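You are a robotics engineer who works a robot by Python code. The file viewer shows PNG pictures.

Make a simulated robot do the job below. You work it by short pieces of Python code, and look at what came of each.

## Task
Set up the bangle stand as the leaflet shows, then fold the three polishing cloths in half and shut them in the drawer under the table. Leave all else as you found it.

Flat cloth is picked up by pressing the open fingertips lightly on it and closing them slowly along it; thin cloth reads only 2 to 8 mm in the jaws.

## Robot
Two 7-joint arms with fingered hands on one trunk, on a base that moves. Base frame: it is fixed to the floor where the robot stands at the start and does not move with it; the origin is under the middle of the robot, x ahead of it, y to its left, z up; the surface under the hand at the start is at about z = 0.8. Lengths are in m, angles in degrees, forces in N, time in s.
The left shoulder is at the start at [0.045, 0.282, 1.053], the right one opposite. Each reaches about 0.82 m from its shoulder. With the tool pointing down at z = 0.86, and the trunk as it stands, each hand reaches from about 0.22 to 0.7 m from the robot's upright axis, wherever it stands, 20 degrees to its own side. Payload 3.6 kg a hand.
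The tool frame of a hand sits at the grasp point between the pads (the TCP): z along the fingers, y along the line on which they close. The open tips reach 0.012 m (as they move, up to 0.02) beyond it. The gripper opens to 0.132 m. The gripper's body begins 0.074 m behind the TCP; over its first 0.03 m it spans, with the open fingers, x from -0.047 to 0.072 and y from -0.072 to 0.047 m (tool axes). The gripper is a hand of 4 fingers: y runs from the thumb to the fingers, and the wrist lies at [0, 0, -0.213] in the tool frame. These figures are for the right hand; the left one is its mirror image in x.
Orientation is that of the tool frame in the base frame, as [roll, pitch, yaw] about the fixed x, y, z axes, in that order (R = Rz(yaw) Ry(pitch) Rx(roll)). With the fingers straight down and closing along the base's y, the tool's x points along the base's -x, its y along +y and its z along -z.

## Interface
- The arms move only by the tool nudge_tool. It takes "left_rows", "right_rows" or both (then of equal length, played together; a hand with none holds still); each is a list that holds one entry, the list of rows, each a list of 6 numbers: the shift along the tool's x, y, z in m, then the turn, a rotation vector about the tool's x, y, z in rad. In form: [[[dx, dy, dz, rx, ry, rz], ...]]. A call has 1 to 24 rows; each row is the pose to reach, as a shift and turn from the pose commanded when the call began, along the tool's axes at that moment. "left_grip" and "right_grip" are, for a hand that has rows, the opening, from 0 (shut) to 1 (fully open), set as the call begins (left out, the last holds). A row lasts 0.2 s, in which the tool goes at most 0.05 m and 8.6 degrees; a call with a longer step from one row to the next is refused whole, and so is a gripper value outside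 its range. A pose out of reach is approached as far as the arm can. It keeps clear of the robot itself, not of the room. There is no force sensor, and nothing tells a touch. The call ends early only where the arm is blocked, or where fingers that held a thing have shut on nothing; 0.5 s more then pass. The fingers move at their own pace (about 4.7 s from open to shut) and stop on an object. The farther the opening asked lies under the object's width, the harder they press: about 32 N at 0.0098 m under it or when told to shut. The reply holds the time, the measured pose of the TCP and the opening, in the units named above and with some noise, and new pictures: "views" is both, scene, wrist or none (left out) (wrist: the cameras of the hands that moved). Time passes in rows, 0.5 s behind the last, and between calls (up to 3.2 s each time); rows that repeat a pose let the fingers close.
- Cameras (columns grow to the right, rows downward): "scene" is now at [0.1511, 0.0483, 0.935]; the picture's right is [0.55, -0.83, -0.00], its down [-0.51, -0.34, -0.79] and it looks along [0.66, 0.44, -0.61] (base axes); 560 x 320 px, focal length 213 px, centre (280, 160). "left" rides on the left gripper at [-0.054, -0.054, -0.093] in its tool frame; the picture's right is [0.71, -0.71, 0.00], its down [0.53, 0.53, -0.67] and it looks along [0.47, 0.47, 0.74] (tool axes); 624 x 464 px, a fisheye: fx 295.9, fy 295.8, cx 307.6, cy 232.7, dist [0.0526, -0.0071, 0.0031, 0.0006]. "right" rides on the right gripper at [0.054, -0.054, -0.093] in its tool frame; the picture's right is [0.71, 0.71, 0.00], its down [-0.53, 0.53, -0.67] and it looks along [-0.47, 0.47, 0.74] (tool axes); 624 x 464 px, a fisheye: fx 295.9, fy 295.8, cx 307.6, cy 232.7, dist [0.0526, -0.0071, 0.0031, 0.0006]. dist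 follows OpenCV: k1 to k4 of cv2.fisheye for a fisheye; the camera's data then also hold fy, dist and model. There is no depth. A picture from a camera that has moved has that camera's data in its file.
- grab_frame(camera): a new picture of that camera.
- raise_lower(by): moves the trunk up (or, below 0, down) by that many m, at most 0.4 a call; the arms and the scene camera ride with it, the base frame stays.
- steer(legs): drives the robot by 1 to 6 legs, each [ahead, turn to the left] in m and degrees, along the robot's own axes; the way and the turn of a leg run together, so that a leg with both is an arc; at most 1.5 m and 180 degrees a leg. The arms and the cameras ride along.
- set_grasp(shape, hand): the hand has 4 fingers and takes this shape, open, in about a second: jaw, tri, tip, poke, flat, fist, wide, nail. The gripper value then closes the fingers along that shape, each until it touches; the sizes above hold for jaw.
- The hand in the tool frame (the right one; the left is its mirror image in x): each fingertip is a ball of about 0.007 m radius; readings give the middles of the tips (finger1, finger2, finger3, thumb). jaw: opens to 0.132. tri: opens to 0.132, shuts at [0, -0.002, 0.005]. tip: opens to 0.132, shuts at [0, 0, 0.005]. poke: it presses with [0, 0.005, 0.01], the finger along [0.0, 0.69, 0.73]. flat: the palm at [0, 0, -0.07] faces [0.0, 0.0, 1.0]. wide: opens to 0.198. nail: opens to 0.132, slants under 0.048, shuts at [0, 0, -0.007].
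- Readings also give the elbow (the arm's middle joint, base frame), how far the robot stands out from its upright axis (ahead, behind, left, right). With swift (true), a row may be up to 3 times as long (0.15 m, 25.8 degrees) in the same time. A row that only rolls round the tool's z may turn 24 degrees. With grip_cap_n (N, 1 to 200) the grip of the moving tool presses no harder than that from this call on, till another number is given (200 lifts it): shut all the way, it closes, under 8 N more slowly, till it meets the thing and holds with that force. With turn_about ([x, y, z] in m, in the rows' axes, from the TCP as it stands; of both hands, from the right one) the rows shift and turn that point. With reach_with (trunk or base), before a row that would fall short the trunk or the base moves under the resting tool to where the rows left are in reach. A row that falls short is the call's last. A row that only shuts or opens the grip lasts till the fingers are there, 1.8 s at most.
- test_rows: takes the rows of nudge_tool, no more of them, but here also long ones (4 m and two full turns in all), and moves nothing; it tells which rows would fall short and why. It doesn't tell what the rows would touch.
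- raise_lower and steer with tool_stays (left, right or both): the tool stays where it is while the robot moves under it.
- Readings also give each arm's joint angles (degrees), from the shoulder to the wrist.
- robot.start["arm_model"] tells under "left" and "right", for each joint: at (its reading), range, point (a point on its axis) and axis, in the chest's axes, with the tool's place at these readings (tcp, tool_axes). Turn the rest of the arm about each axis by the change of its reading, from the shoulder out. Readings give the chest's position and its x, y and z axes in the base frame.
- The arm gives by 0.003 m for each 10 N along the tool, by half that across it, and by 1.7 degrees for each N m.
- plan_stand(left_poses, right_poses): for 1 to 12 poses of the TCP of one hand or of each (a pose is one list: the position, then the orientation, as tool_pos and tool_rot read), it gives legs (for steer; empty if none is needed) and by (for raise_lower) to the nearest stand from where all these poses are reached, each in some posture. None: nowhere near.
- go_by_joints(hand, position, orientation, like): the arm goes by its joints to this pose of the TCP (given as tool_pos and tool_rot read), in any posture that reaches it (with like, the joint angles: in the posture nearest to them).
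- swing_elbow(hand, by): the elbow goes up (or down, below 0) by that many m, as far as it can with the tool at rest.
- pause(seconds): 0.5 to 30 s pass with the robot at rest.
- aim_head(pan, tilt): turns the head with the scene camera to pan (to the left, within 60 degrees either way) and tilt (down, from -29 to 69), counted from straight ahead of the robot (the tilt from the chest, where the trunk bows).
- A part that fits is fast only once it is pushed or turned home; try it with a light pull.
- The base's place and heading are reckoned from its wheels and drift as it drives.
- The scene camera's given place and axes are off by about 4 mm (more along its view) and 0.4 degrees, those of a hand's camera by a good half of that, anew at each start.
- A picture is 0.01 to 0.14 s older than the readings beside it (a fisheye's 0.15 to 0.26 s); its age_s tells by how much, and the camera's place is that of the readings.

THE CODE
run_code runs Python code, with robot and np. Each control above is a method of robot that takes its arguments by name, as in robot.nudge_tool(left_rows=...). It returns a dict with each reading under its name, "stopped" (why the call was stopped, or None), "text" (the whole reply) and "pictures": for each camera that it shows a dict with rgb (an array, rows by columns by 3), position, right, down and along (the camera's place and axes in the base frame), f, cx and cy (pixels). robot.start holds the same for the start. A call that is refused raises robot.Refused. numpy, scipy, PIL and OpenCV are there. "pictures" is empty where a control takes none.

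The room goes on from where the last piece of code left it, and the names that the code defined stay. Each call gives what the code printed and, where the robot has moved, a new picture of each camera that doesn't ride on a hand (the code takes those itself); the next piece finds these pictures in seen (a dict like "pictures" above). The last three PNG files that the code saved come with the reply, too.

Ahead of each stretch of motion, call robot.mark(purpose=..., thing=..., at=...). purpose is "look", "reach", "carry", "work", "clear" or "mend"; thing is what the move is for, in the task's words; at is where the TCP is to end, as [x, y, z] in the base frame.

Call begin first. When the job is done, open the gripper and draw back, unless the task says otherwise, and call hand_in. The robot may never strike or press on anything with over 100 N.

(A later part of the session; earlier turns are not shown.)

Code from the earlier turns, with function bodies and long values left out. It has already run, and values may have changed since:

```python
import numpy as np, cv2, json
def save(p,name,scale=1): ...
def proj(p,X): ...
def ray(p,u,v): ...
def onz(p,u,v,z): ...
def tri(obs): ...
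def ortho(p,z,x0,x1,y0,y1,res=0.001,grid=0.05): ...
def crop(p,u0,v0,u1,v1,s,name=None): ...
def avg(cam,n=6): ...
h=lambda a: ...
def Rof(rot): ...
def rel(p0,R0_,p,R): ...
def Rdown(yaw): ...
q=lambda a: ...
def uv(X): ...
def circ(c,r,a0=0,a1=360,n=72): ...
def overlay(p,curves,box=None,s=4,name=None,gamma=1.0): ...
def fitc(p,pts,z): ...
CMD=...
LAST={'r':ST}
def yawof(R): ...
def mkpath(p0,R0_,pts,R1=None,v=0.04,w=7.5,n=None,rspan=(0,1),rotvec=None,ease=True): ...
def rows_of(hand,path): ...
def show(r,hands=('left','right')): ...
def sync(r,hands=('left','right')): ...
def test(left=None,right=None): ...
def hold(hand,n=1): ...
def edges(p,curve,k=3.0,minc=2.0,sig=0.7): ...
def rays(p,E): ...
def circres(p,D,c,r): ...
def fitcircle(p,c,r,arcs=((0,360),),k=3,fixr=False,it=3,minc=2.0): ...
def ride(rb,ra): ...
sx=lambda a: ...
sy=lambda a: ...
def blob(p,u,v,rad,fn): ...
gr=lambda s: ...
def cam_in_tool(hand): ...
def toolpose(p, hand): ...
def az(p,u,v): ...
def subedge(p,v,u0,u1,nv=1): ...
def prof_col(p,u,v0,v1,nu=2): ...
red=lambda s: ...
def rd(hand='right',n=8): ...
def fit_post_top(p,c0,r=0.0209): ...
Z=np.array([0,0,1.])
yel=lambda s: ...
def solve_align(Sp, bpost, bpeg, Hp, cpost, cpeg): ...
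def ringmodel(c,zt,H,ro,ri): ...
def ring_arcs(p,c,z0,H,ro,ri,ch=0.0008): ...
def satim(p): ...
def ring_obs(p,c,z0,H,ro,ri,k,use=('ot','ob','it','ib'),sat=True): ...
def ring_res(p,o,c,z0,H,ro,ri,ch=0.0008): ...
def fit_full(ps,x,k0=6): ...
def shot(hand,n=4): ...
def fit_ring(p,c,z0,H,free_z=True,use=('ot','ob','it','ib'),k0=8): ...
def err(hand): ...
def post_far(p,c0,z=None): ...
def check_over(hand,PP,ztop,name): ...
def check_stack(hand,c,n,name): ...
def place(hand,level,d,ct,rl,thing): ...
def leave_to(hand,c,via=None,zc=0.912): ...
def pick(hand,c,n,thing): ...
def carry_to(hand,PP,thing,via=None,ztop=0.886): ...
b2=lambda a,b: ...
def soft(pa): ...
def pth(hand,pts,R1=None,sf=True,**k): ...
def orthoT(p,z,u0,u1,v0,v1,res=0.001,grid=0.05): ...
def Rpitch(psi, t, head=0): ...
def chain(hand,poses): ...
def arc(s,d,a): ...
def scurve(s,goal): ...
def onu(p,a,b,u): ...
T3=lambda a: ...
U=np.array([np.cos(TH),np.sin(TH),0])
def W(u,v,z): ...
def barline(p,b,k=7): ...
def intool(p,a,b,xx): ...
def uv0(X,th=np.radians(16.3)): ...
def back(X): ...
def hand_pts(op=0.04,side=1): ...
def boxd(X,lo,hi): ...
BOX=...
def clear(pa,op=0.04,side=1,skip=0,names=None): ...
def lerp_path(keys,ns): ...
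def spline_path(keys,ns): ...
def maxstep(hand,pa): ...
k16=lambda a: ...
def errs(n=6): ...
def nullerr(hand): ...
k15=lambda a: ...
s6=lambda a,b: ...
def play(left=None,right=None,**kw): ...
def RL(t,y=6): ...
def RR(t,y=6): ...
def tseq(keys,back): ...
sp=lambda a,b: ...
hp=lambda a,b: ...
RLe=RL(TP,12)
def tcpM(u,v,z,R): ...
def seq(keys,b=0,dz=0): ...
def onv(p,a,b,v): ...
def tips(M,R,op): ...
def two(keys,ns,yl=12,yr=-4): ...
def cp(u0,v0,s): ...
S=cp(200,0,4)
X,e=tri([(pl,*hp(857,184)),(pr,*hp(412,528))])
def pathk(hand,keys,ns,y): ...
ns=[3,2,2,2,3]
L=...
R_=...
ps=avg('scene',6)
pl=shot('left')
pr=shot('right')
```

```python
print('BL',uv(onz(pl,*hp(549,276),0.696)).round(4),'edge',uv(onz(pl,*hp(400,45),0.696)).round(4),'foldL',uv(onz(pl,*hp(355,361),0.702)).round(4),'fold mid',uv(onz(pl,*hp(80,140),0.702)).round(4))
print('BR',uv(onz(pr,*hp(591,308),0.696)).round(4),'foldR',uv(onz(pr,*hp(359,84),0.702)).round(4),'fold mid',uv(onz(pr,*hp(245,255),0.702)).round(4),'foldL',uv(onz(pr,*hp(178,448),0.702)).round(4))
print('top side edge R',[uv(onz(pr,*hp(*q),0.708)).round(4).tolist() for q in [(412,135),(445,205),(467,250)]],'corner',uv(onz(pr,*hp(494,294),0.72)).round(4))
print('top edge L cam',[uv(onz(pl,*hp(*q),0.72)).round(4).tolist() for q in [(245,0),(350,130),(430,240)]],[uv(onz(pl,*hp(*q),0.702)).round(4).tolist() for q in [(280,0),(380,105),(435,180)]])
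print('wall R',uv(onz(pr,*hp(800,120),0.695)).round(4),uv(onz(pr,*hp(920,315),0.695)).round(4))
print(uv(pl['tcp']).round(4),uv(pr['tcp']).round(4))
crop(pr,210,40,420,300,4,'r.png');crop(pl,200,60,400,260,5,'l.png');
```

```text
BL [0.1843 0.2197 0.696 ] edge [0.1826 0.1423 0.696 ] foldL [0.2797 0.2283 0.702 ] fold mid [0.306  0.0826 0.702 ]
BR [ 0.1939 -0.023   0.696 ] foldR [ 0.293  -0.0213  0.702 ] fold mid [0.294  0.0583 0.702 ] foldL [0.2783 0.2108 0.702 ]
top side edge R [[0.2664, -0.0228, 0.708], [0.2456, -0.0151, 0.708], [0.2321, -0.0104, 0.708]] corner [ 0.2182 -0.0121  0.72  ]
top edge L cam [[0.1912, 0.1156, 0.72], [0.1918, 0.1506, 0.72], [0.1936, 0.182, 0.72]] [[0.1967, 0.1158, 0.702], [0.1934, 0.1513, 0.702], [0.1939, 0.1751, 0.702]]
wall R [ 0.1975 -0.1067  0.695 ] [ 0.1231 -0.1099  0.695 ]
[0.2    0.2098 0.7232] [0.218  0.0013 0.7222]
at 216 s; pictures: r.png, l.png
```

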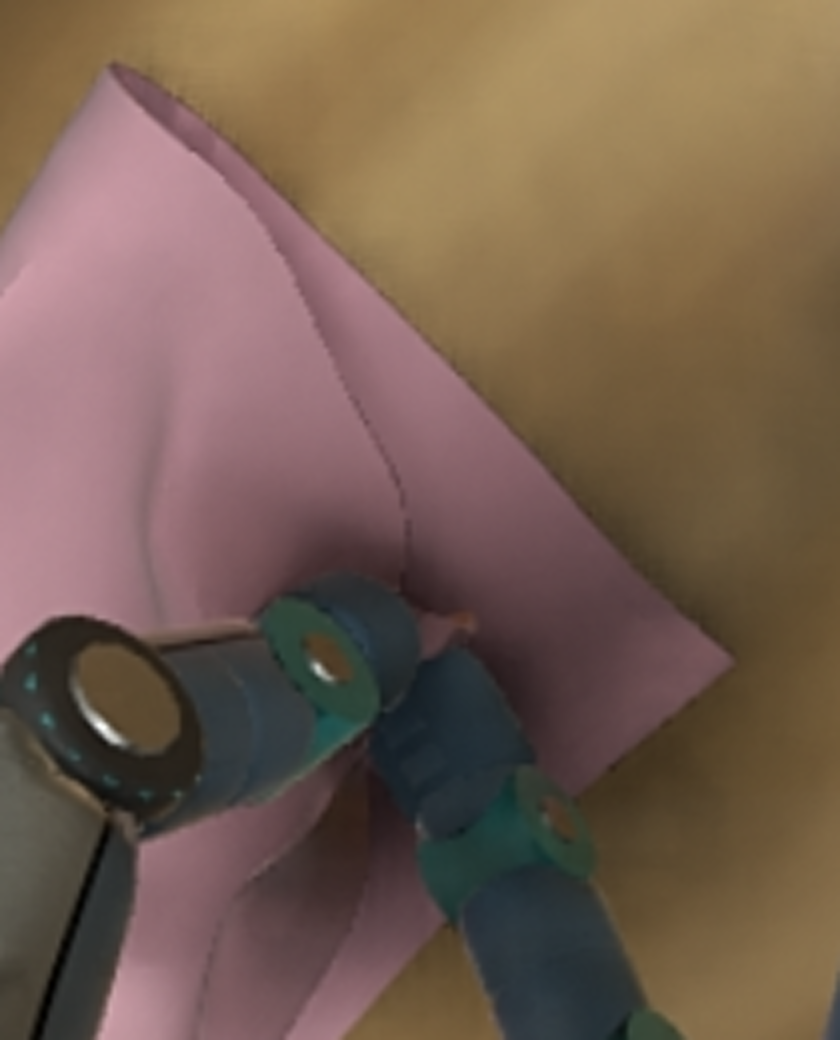

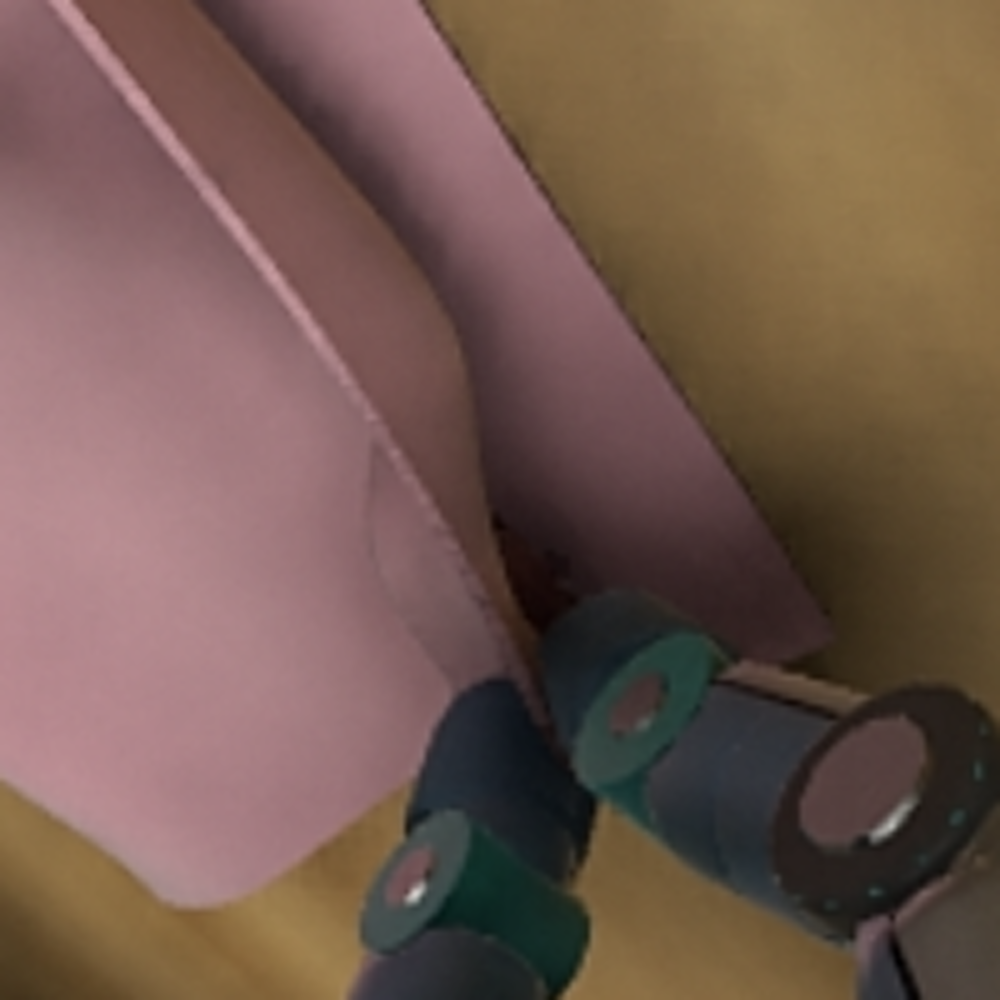

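```python
robot.mark(purpose='clear',thing='pink polishing cloth',at=[float(a) for a in W(0.2,0.21,0.76)])
L=[(W(0.199,0.210,0.723),RL(18,12))]*2+[(W(0.198,0.210,0.724),RL(18,12)),(W(0.195,0.210,0.727),RL(17,12)),(W(0.192,0.210,0.732),RL(16,12))]
R_=[(W(0.212,0.001,0.721),RR(25,-4)),(W(0.209,0.002,0.722),RR(25,-4)),(W(0.206,0.003,0.724),RR(24,-4)),(W(0.202,0.004,0.727),RR(23,-4)),(W(0.198,0.005,0.732),RR(22,-4))]
print(clear(L,0.035,-1));print(clear(R_,0.035,1))
r=play(L,R_,lg=0.035,rg=0.035,quiet=True);print(r['stopped'],err('left'),err('right'),r['left_grip_width'],r['right_grip_width'])
ps=avg('scene',6);crop(ps,200,40,480,200,4,'s.png')
pl=shot('left');pr=shot('right');save(pl,'l.png',1.5);save(pr,'r.png',1.5)
```

```text
{'bar': (np.float64(0.075), 4), 'front': (np.float64(0.017), 0), 'table': (np.float64(0.048), 0), 'sideL': (np.float64(0.036), 3), 'sideR': (np.float64(0.212), 0)}
{'bar': (np.float64(0.086), 4), 'front': (np.float64(0.027), 4), 'table': (np.float64(0.04), 0), 'sideL': (np.float64(0.239), 4), 'sideR': (np.float64(0.001), 0)}
None [ 0.0026  0.0016 -0.0001] [ 0.0017 -0.0008  0.0006] 0.0355 0.0351
at 218 s; pictures: scene, s.png, l.png, r.png
```

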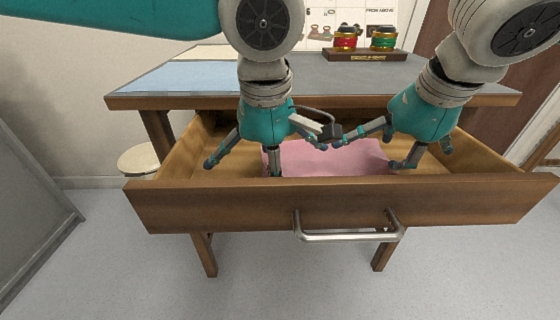

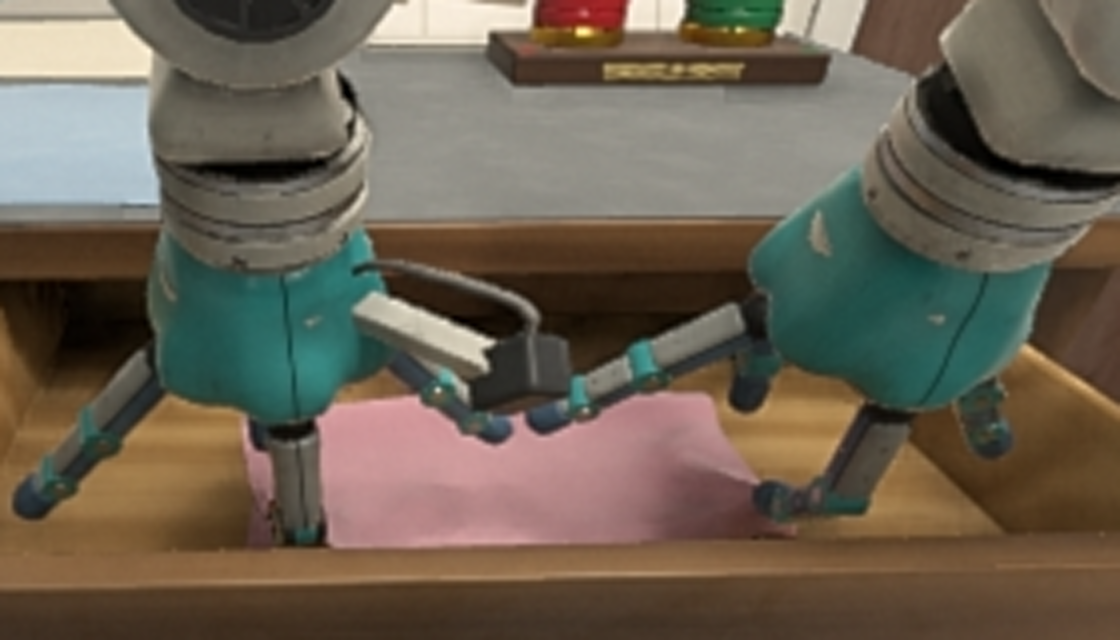

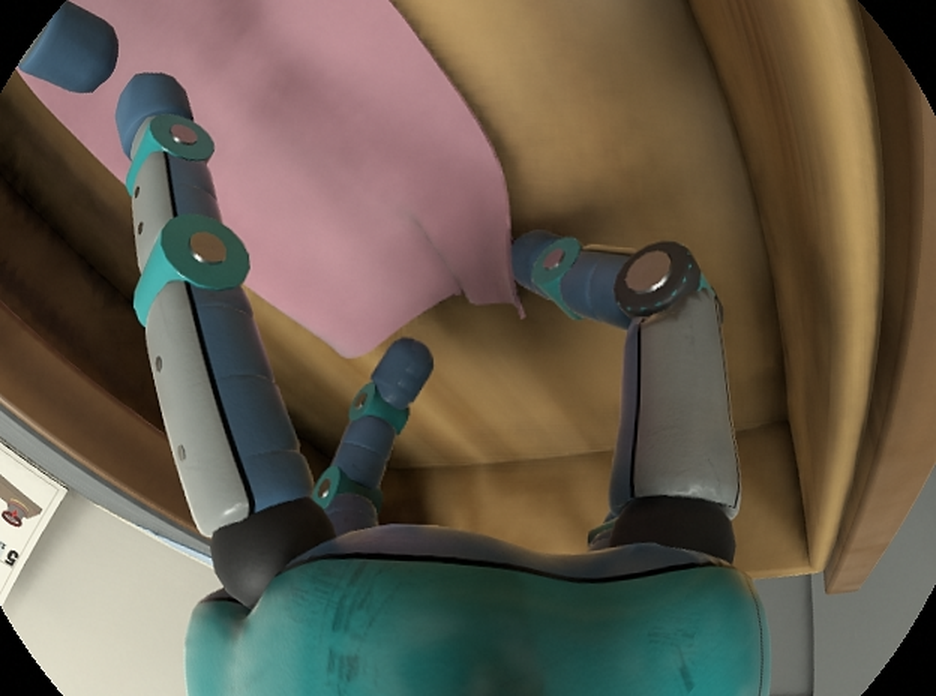

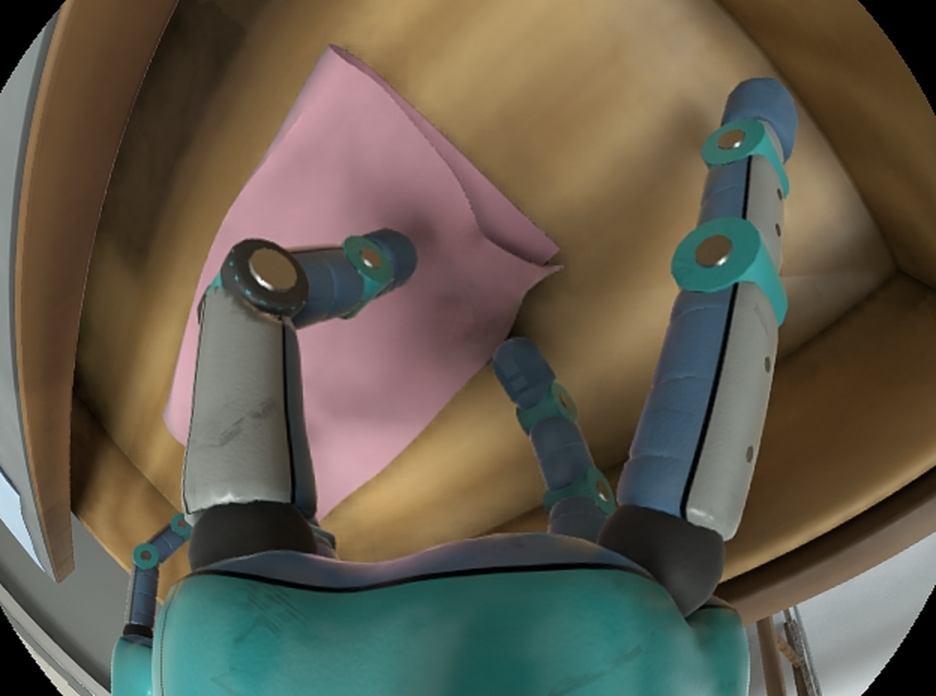

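```python
def tcpN(u,v,z,R,op):
    # TCP such that the lower (near) fingertip's centre is at (u,v,z)
    e=R[:,1]*np.sign(R[:,1]@(U+Z));return W(u,v,z)-0.005*R[:,2]+(op/2+0.007)*e
def okc(L,R_,op,m=0.006,names=None):
    cl,cr=clear(L,op,-1,names=names),clear(R_,op,1,names=names)
    bad=[(h_,k,float(v[0]),v[1]) for h_,c in(('L',cl),('R',cr)) for k,v in c.items() if v[0]<m]
    print('clear',{k:float(v[0]) for k,v in cl.items()},{k:float(v[0]) for k,v in cr.items()},'BAD',bad);return not bad
BOX['sideR']=([0.1,-0.12,0.68],[0.4,-0.107,0.765])
RLd,RRd=RL(40,12),RR(40,-4)
ns=[2,3,4,4,3]
L=spline_path([CMD['left'],(W(0.180,0.210,0.742),RL(12,12)),(W(0.185,0.215,0.80),RL(15,12)),(W(0.25,0.32,0.865),RL(27,12)),(W(0.335,0.45,0.865),RL(38,12)),(tcpN(0.345,0.468,0.826,RLd,0.035),RLd)],ns)
R_=spline_path([CMD['right'],(W(0.192,0.008,0.745),RR(20,-4)),(W(0.195,0.012,0.80),RR(20,-4)),(W(0.25,0.113,0.86),RR(29,-4)),(W(0.335,0.243,0.86),RR(38,-4)),(tcpN(0.345,0.266,0.819,RRd,0.035),RRd)],ns)
L=soft(L);R_=soft(R_)
print(maxstep('left',L),maxstep('right',R_))
if okc(L,R_,0.035) and test(L,R_):
    robot.mark(purpose='reach',thing='blue polishing cloth',at=[float(a) for a in L[-1][0]])
    r=play(L,R_,quiet=True);print(r['stopped'],err('left'),err('right'))
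    ps=avg('scene',6);save(ps,'s.png',2)
    pl=shot('left');pr=shot('right');save(pl,'l.png',1.5);save(pr,'r.png',1.5)
```

```text
(np.float64(0.0461), np.float64(3.5)) (np.float64(0.0463), np.float64(3.0))
clear {'bar': 0.071, 'front': 0.014, 'table': 0.018, 'sideL': 0.035, 'sideR': 0.216} {'bar': 0.084, 'front': 0.022, 'table': 0.011, 'sideL': 0.072, 'sideR': 0.011} BAD []
None [ 0.0023  0.0013 -0.0002] [ 0.0017 -0.0002 -0.0019]
at 222 s; pictures: scene, s.png, l.png, r.png
```

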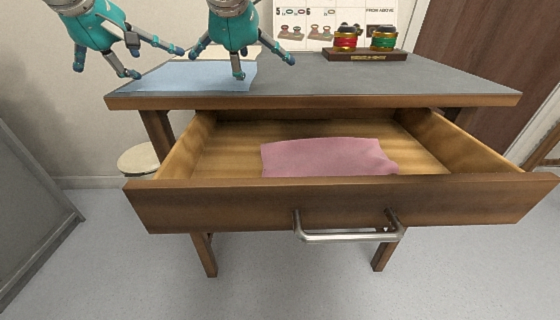

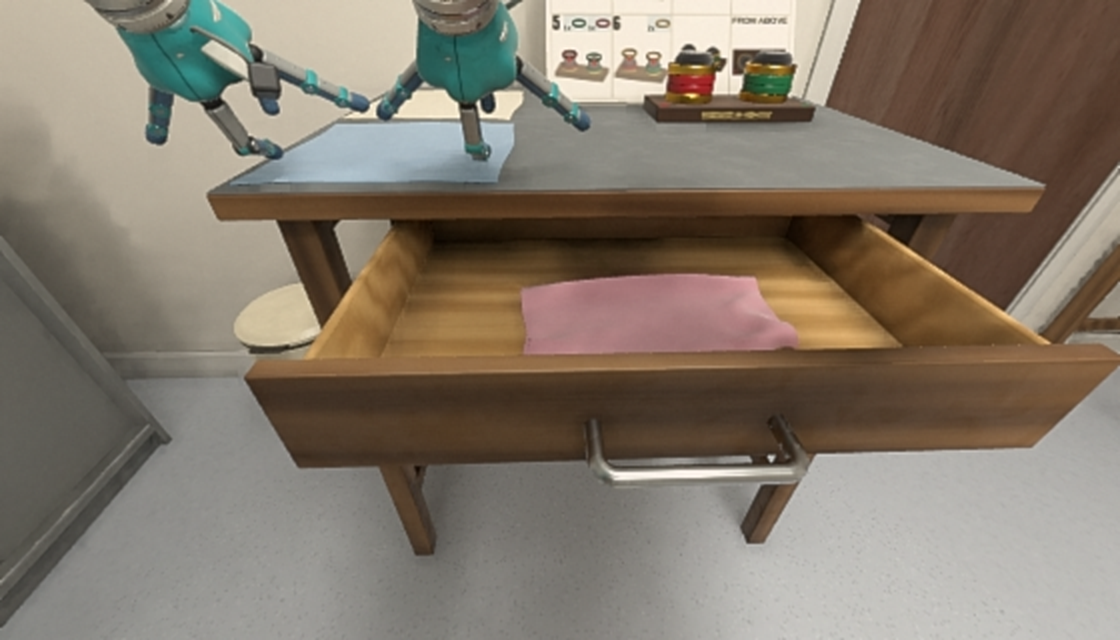

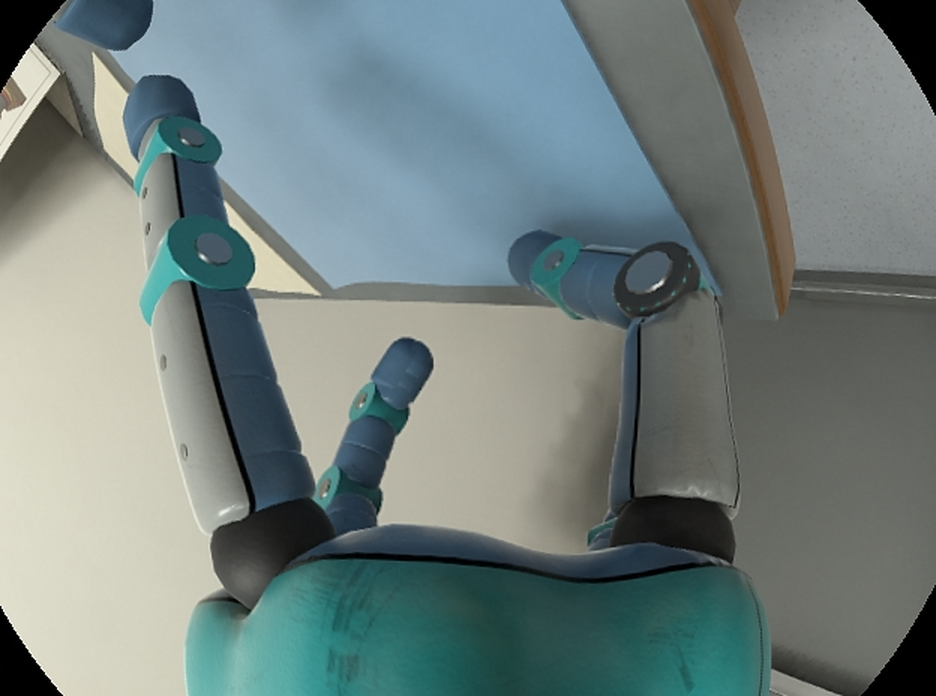

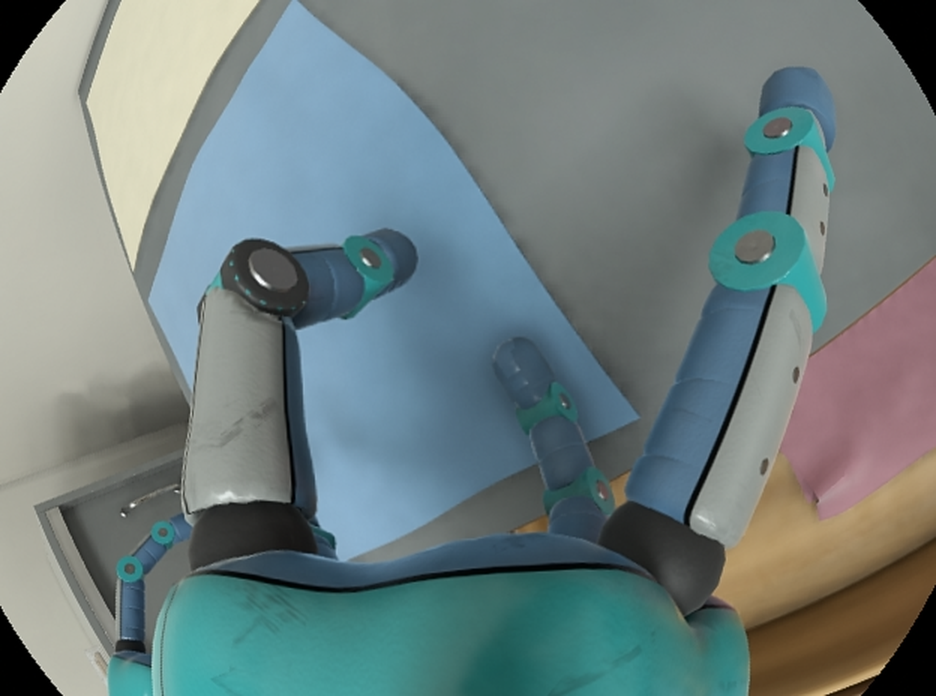

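```python
for z in (0.801,0.805): print('L',z,'cloth',[uv(onz(pl,*hp(*q),z+0.002)).round(4).tolist() for q in [(565,5),(680,215),(722,292)]],'table',[uv(onz(pl,*hp(*q),z)).round(4).tolist() for q in [(688,5),(755,190),(778,318)]])
for z in (0.794,0.798): print('R',z,'cloth',[uv(onz(pr,*hp(*q),z+0.002)).round(4).tolist() for q in [(640,417),(500,480),(345,557),(296,2)]],'table',[uv(onz(pr,*hp(*q),z)).round(4).tolist() for q in [(930,262),(815,352),(515,529)]])
nullerr('left');nullerr('right')
print(uv(CMD['left'][0]).round(4),uv(CMD['right'][0]).round(4),LAST['r']['left_fingertips'],LAST['r']['right_fingertips'])
def tipz(hand):
    r=LAST['r'];R=Rof(r[hand+'_tool_rot']);p=shot(hand,4)['tcp'];return [uv(p+R@np.array(a)).round(4).tolist() for a in r[hand+'_fingertips']]
print(tipz('left'),tipz('right'))
robot.mark(purpose='work',thing='blue polishing cloth',at=[float(a) for a in tcpN(0.305,0.468,0.81,RLd,0.035)])
L=pth('left',[tcpN(0.347,0.468,0.8095,RLd,0.035)],n=3);R_=pth('right',[tcpN(0.347,0.266,0.8025,RRd,0.035)],n=3)
r=play(L,R_,quiet=True);print(r['stopped'],errs(),r['left_fingertips'],r['right_fingertips']);print(tipz('left'),tipz('right'))
```

```text
L 0.801 cloth [[0.3207, 0.4163, 0.803], [0.316, 0.4722, 0.803], [0.3105, 0.4989, 0.803]] table [[0.298, 0.4248, 0.801], [0.2963, 0.4675, 0.801], [0.2958, 0.51, 0.801]]
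L 0.805 cloth [[0.3185, 0.4159, 0.807], [0.314, 0.4693, 0.807], [0.3088, 0.4948, 0.807]] table [[0.2968, 0.4241, 0.805], [0.2952, 0.4649, 0.805], [0.2948, 0.5055, 0.805]]
R 0.794 cloth [[0.3073, 0.251, 0.796], [0.3139, 0.3126, 0.796], [0.3164, 0.4356, 0.796], [0.5544, 0.2507, 0.796]] table [[0.2924, 0.1444, 0.794], [0.2925, 0.192, 0.794], [0.2919, 0.3228, 0.794]]
R 0.798 cloth [[0.3082, 0.2498, 0.8], [0.3146, 0.3097, 0.8], [0.3171, 0.4293, 0.8], [0.5485, 0.2495, 0.8]] table [[0.2938, 0.1461, 0.798], [0.2938, 0.1924, 0.798], [0.2933, 0.3197, 0.798]]
[0.3621 0.4732 0.8458] [0.3624 0.2643 0.837 ] [[-0.0915, 0.0004, -0.0065], [-0.001, 0.0245, 0.0054], [0.0964, 0.0, -0.0087], [-0.0006, -0.0244, 0.0055]] [[0.0957, -0.0008, -0.0088], [0.0007, 0.024, 0.0059], [-0.0959, 0.0001, -0.0087], [-0.0001, -0.0249, 0.0056]]
[[0.3728, 0.3838, 0.8635], [0.3842, 0.4773, 0.8571], [0.3413, 0.5675, 0.8394], [0.3474, 0.4675, 0.8264]] [[0.352, 0.1689, 0.8404], [0.3478, 0.2653, 0.8171], [0.3621, 0.3601, 0.8475], [0.3851, 0.2627, 0.8486]]
None [np.float64(1.1), np.float64(0.8)] [[-0.0915, 0.0004, -0.0065], [-0.001, 0.0245, 0.0054], [0.0964, 0.0, -0.0087], [-0.0005, -0.0236, 0.0055]] [[0.0957, -0.0008, -0.0088], [0.0006, 0.0232, 0.0051], [-0.0959, 0.0001, -0.0087], [-0.0001, -0.0249, 0.0056]]
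[[0.3723, 0.3834, 0.8475], [0.3835, 0.4769, 0.8412], [0.3405, 0.5671, 0.8235], [0.3474, 0.4673, 0.811]] [[0.3519, 0.1688, 0.8261], [0.3476, 0.2653, 0.8041], [0.3616, 0.36, 0.8335], [0.3848, 0.2627, 0.8345]]
at 223 s; pictures: scene
```

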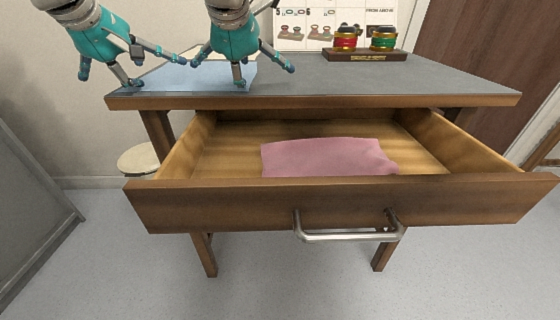

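```python
L=pth('left',[tcpN(0.302,0.468,0.8095,RLd,0.035)],n=6,sf=False);R_=pth('right',[tcpN(0.304,0.266,0.8025,RRd,0.035)],n=6,sf=False)
r=play(L,R_,quiet=True);print(r['stopped'],errs(),r['left_fingertips'],r['right_fingertips'])
pl=shot('left');pr=shot('right');save(pl,'l.png',1.5);save(pr,'r.png',1.5)
ps=avg('scene',6);crop(ps,90,20,290,130,6,'s.png');
```

```text
None [np.float64(1.7), np.float64(0.3)] [[-0.0915, 0.0004, -0.0065], [-0.001, 0.0245, 0.0054], [0.0964, 0.0, -0.0087], [-0.0005, -0.0236, 0.0055]] [[0.0957, -0.0008, -0.0088], [0.0006, 0.0232, 0.0051], [-0.0959, 0.0001, -0.0087], [-0.0001, -0.0249, 0.0056]]
at 224 s; pictures: scene, l.png, r.png, s.png
```

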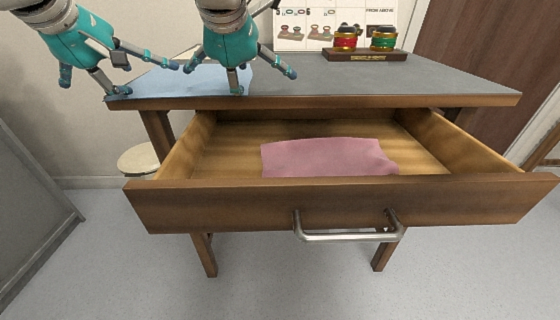

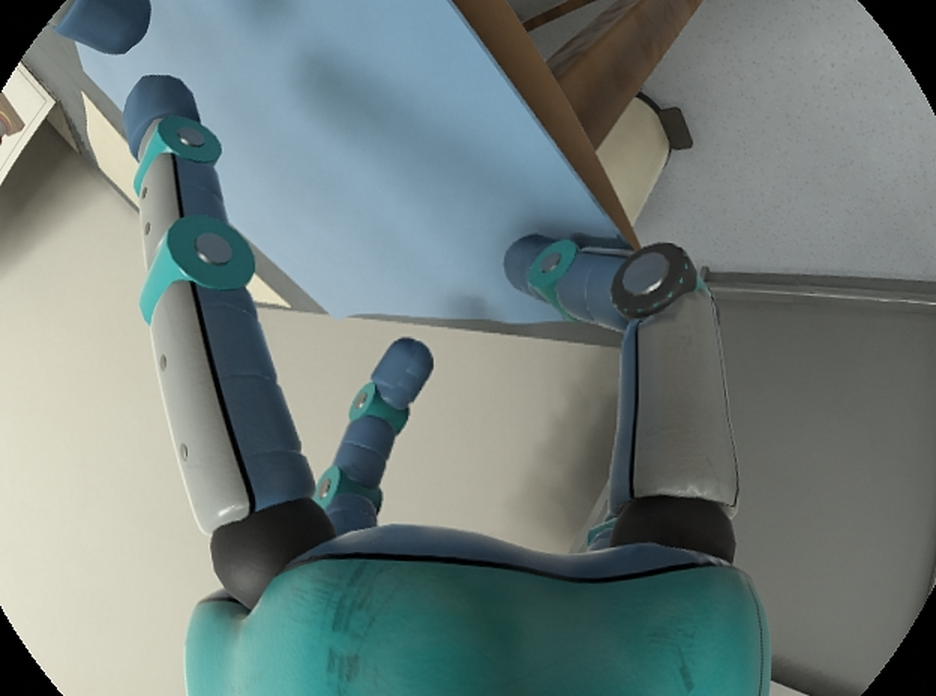

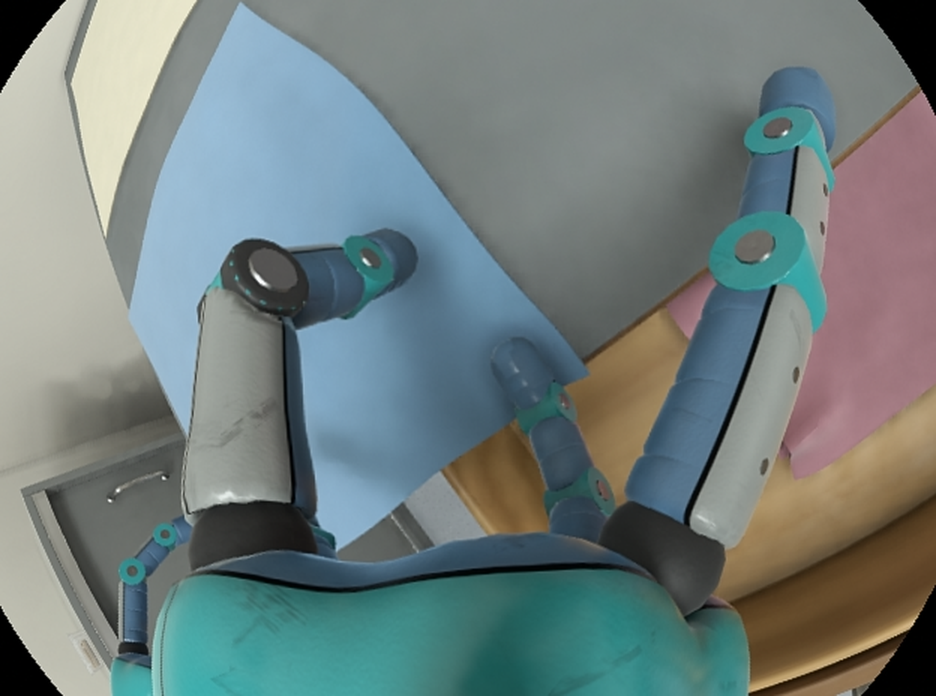

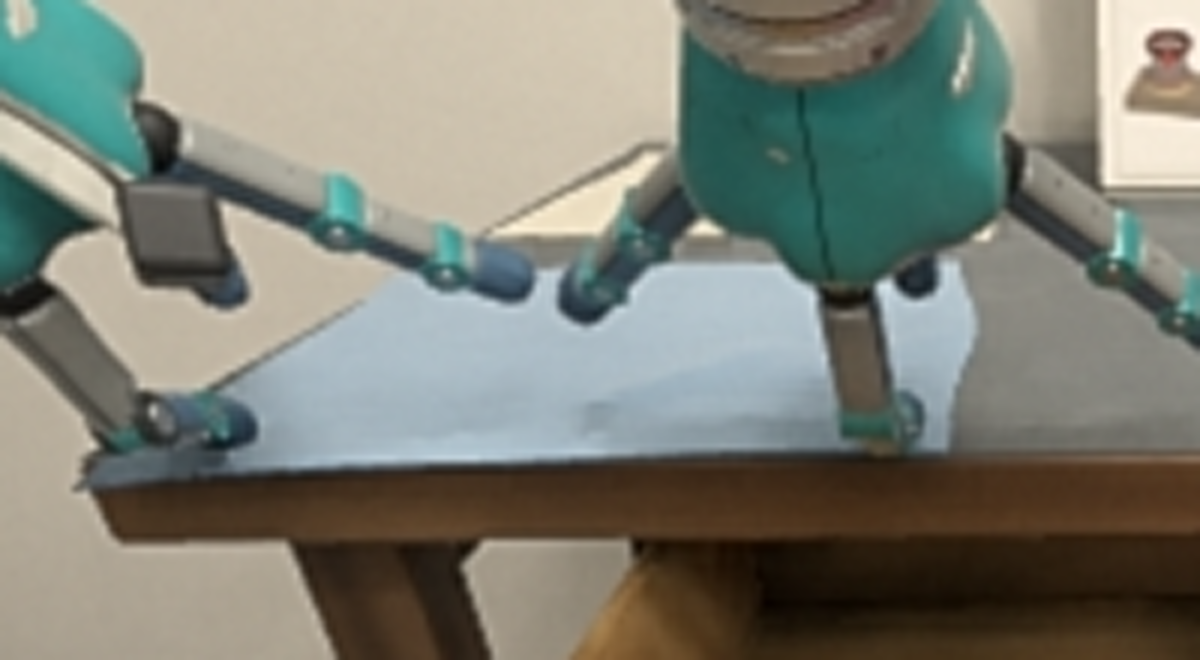

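```python
print('L',[uv(onz(pl,*hp(*q),0.807)).round(4).tolist() for q in [(455,3),(540,120),(632,245)]],'left edge',[uv(onz(pl,*hp(*q),0.807)).round(4).tolist() for q in [(335,317),(500,324),(570,318)]])
print('R',[uv(onz(pr,*hp(*q),0.800)).round(4).tolist() for q in [(590,375),(440,472),(345,548),(241,3)]],'table',[uv(onz(pr,*hp(*q),0.798)).round(4).tolist() for q in [(585,360),(700,277)]])
S=cp(90,20,6);print('scene',[uv(onz(ps,*S(*q),0.808)).round(4).tolist() for q in [(75,490),(400,470),(700,457),(948,452)]],uv(onz(ps,*S(1100,456),0.806)).round(4))
print(tipz('left'),tipz('right'))
```

```text
L [[0.285, 0.405, 0.807], [0.2826, 0.4322, 0.807], [0.2759, 0.4652, 0.807]] left edge [[0.5055, 0.511, 0.807], [0.3416, 0.4997, 0.807], [0.3068, 0.4927, 0.807]]
R [[0.2873, 0.2498, 0.8], [0.2881, 0.3188, 0.8], [0.2807, 0.4007, 0.8], [0.5276, 0.2655, 0.8]] table [[0.2916, 0.2489, 0.798], [0.291, 0.2079, 0.798]]
scene [[0.263, 0.4955, 0.808], [0.2765, 0.4107, 0.808], [0.2851, 0.3255, 0.808], [0.2873, 0.2515, 0.808]] [0.2882 0.2056 0.806 ]
[[0.3289, 0.3836, 0.848], [0.3401, 0.4772, 0.8419], [0.2971, 0.5673, 0.8242], [0.3041, 0.4676, 0.8115]] [[0.3091, 0.1684, 0.8256], [0.305, 0.2648, 0.8035], [0.3192, 0.3595, 0.833], [0.3421, 0.2622, 0.834]]
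at 224 s; pictures: none, as the robot has not moved
```

```python
robot.mark(purpose='mend',thing='blue polishing cloth',at=[float(a) for a in tcpN(0.302,0.268,0.801,RRd,0.035)])
T_=lambda u,z:(tcpN(u,0.268,z,RRd,0.035),RRd)
R_=[T_(0.307,0.809),T_(0.322,0.811),T_(0.330,0.806),T_(0.330,0.801),T_(0.328,0.801),T_(0.322,0.801),T_(0.315,0.801),T_(0.308,0.801),T_(0.303,0.801)]
TL_=lambda u,z:(tcpN(u,0.468,z,RLd,0.035),RLd)
L=[TL_(0.302,0.8095)]*6+[TL_(0.301,0.8095),TL_(0.300,0.8095),TL_(0.299,0.8095)]
r=play(L,R_,quiet=True);print(r['stopped'],errs())
pl=shot('left');pr=shot('right');save(pl,'l.png',1.5);save(pr,'r.png',1.5)
ps=avg('scene',6);crop(ps,90,20,290,130,6,'s.png');
```

```text
None [np.float64(2.6), np.float64(1.2)]
at 227 s; pictures: scene, l.png, r.png, s.png
```

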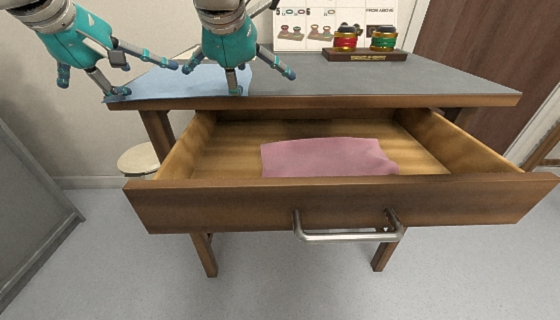

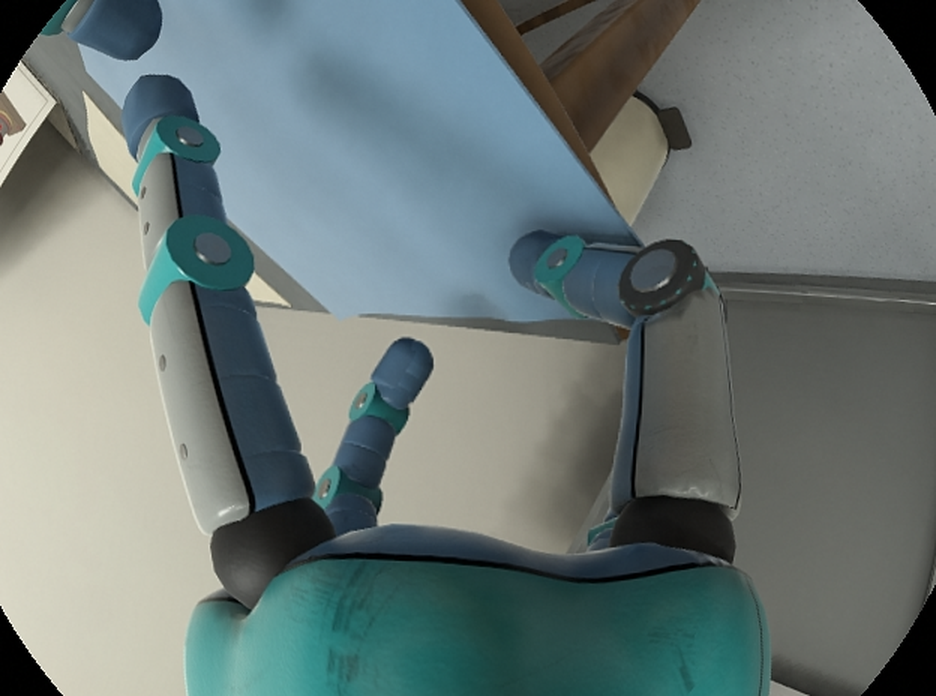

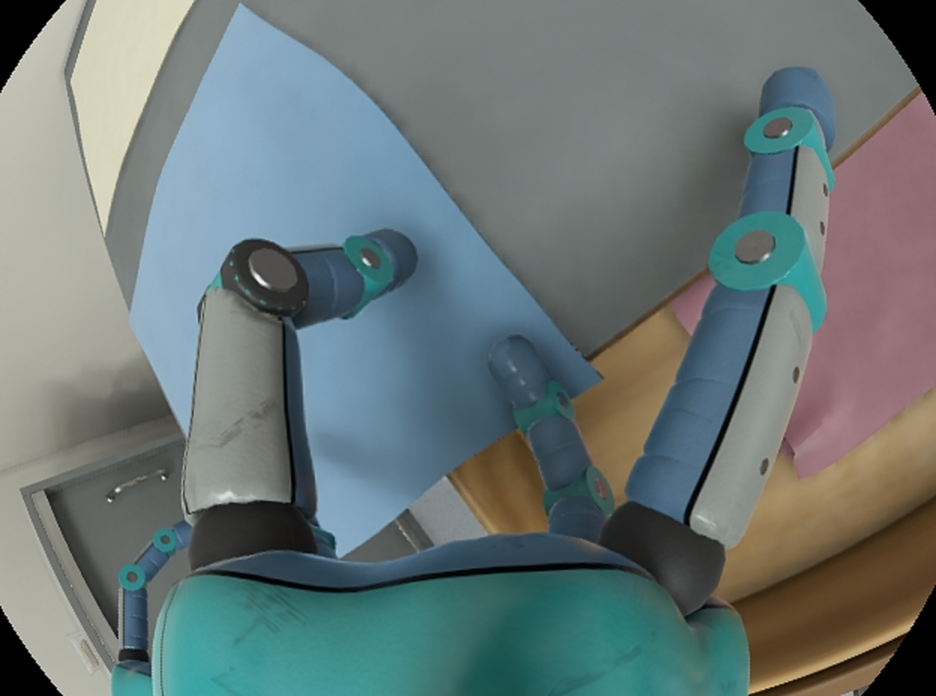

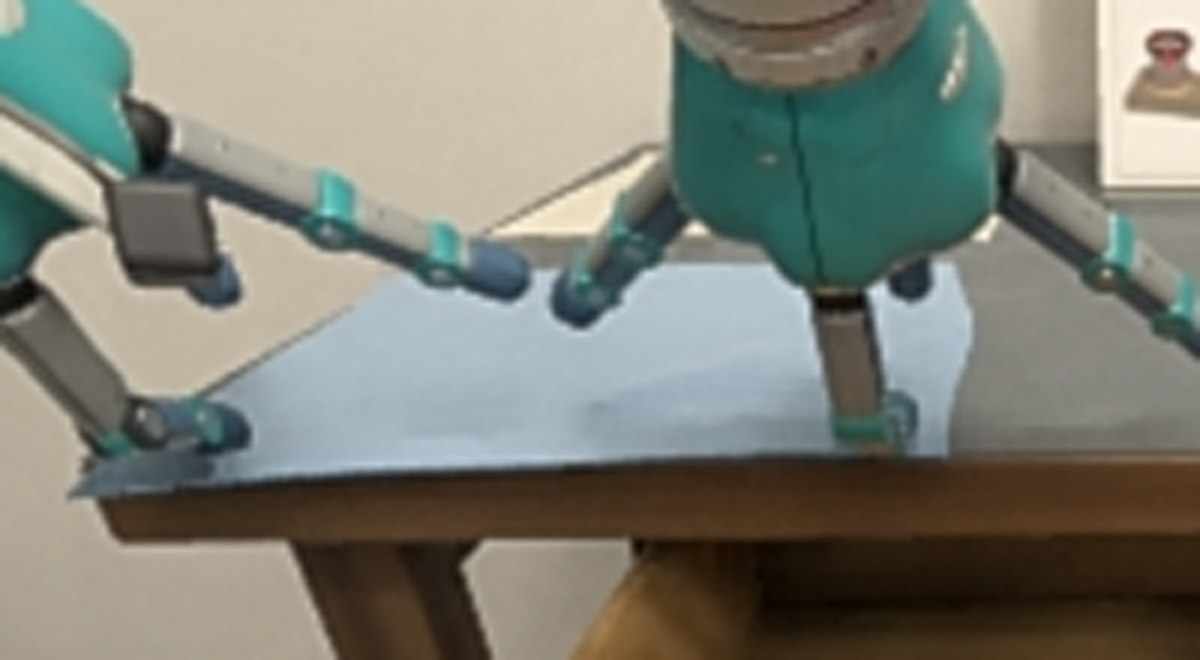

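```python
def pathN(hand,keys,ns,y,op):
    Rf=RL if hand=='left' else RR
    return spline_path([CMD[hand]]+[(tcpN(u,v,z,Rf(t,y),op),Rf(t,y)) for u,v,z,t in keys],ns)
robot.mark(purpose='reach',thing='blue polishing cloth',at=[float(a) for a in tcpM(0.282,0.474,0.804,RLe)])
ns=[1,3,3,3]
L=pathN('left',[(0.296,0.468,0.818,43),(0.260,0.468,0.816,62),(0.248,0.468,0.780,75),(0.2745,0.468,0.776,75)],ns,12,0.045)
R_=pathN('right',[(0.300,0.268,0.811,43),(0.264,0.275,0.810,60),(0.244,0.283,0.785,72),(0.238,0.287,0.770,75)],ns,-4,0.045)
L=soft(L);R_=soft(R_)
print(maxstep('left',L),maxstep('right',R_),uv(L[-1][0]+0.005*RLe[:,2]).round(4))
if okc(L[1:],R_[1:],0.045,0.001) and test(L,R_):
    r=play(L,R_,lg=0.045,rg=0.045,quiet=True);print(r['stopped'],err('left'),err('right'))
    pl=shot('left');pr=shot('right');save(pl,'l.png',1.5);save(pr,'r.png',1.5)
```

```text
(np.float64(0.0193), np.float64(7.2)) (np.float64(0.0188), np.float64(6.3)) [0.282  0.4741 0.8039]
clear {'bar': 0.212, 'front': 0.02, 'table': 0.009, 'sideL': 0.018, 'sideR': 0.48} {'bar': 0.115, 'front': 0.025, 'table': 0.003, 'sideL': 0.036, 'sideR': 0.28} BAD []
None [ 0.0005  0.0008 -0.0007] [-0.0004 -0.0013  0.0003]
at 229 s; pictures: scene, l.png, r.png
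```

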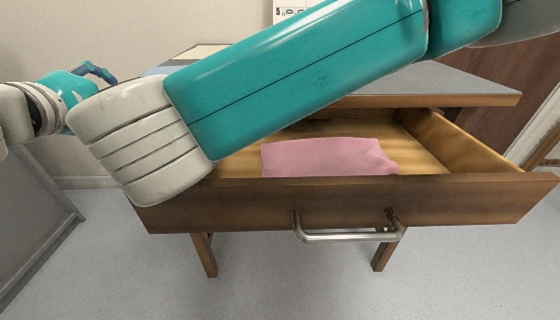

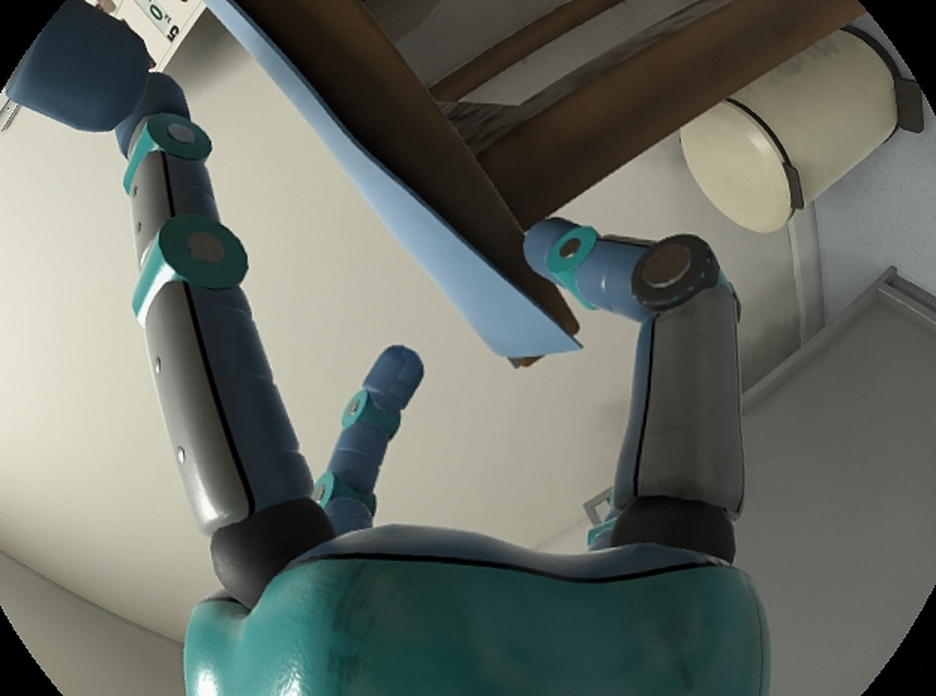

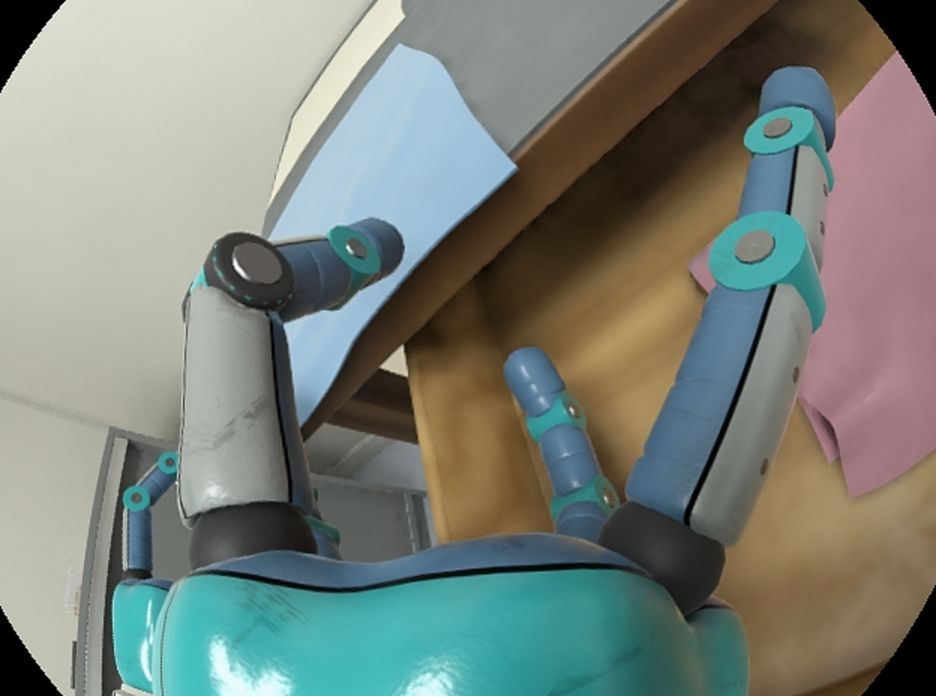

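```python
print('L corner',[uv(onu(pl,*hp(583,347),u)).round(4).tolist() for u in (0.265,0.27,0.275)],'cross',uv(onu(pl,*hp(510,359),0.295)).round(4))
print('R corner',[uv(onz(pr,*hp(517,168),z)).round(4).tolist() for z in (0.795,0.798)],'table',[uv(onz(pr,*hp(600,72),z)).round(4).tolist() for z in (0.794,0.797)])
robot.mark(purpose='work',thing='blue polishing cloth',at=[float(a) for a in tcpM(0.259,0.492,0.806,RLe)])
r=play(hold('left',1),lg=0,quiet=True,grip_cap_n=12);print(r['stopped'],r['left_grip_width'],r['left_fingertips'])
L=pth('left',[tcpM(0.259,0.492,0.806,RLe)],n=4)
r=play(L,quiet=True);print(r['stopped'],r['left_grip_width'])
pl=shot('left');pr=shot('right');save(pl,'l.png',1.5);save(pr,'r.png',1.5)
```

```text
L corner [[0.265, 0.4916, 0.782], [0.27, 0.4963, 0.7815], [0.275, 0.5009, 0.781]] cross [0.295  0.505  0.8027]
R corner [[0.2828, 0.25, 0.795], [0.2782, 0.2492, 0.798]] table [[0.2913, 0.2102, 0.794], [0.2864, 0.2109, 0.797]]
None 0.0 [[-0.0829, 0.0, 0.0011], [-0.0003, 0.0107, 0.0076], [0.0861, -0.0011, -0.0004], [-0.0005, -0.0011, 0.0054]]
None 0.0
at 233 s; pictures: scene, l.png, r.png
```

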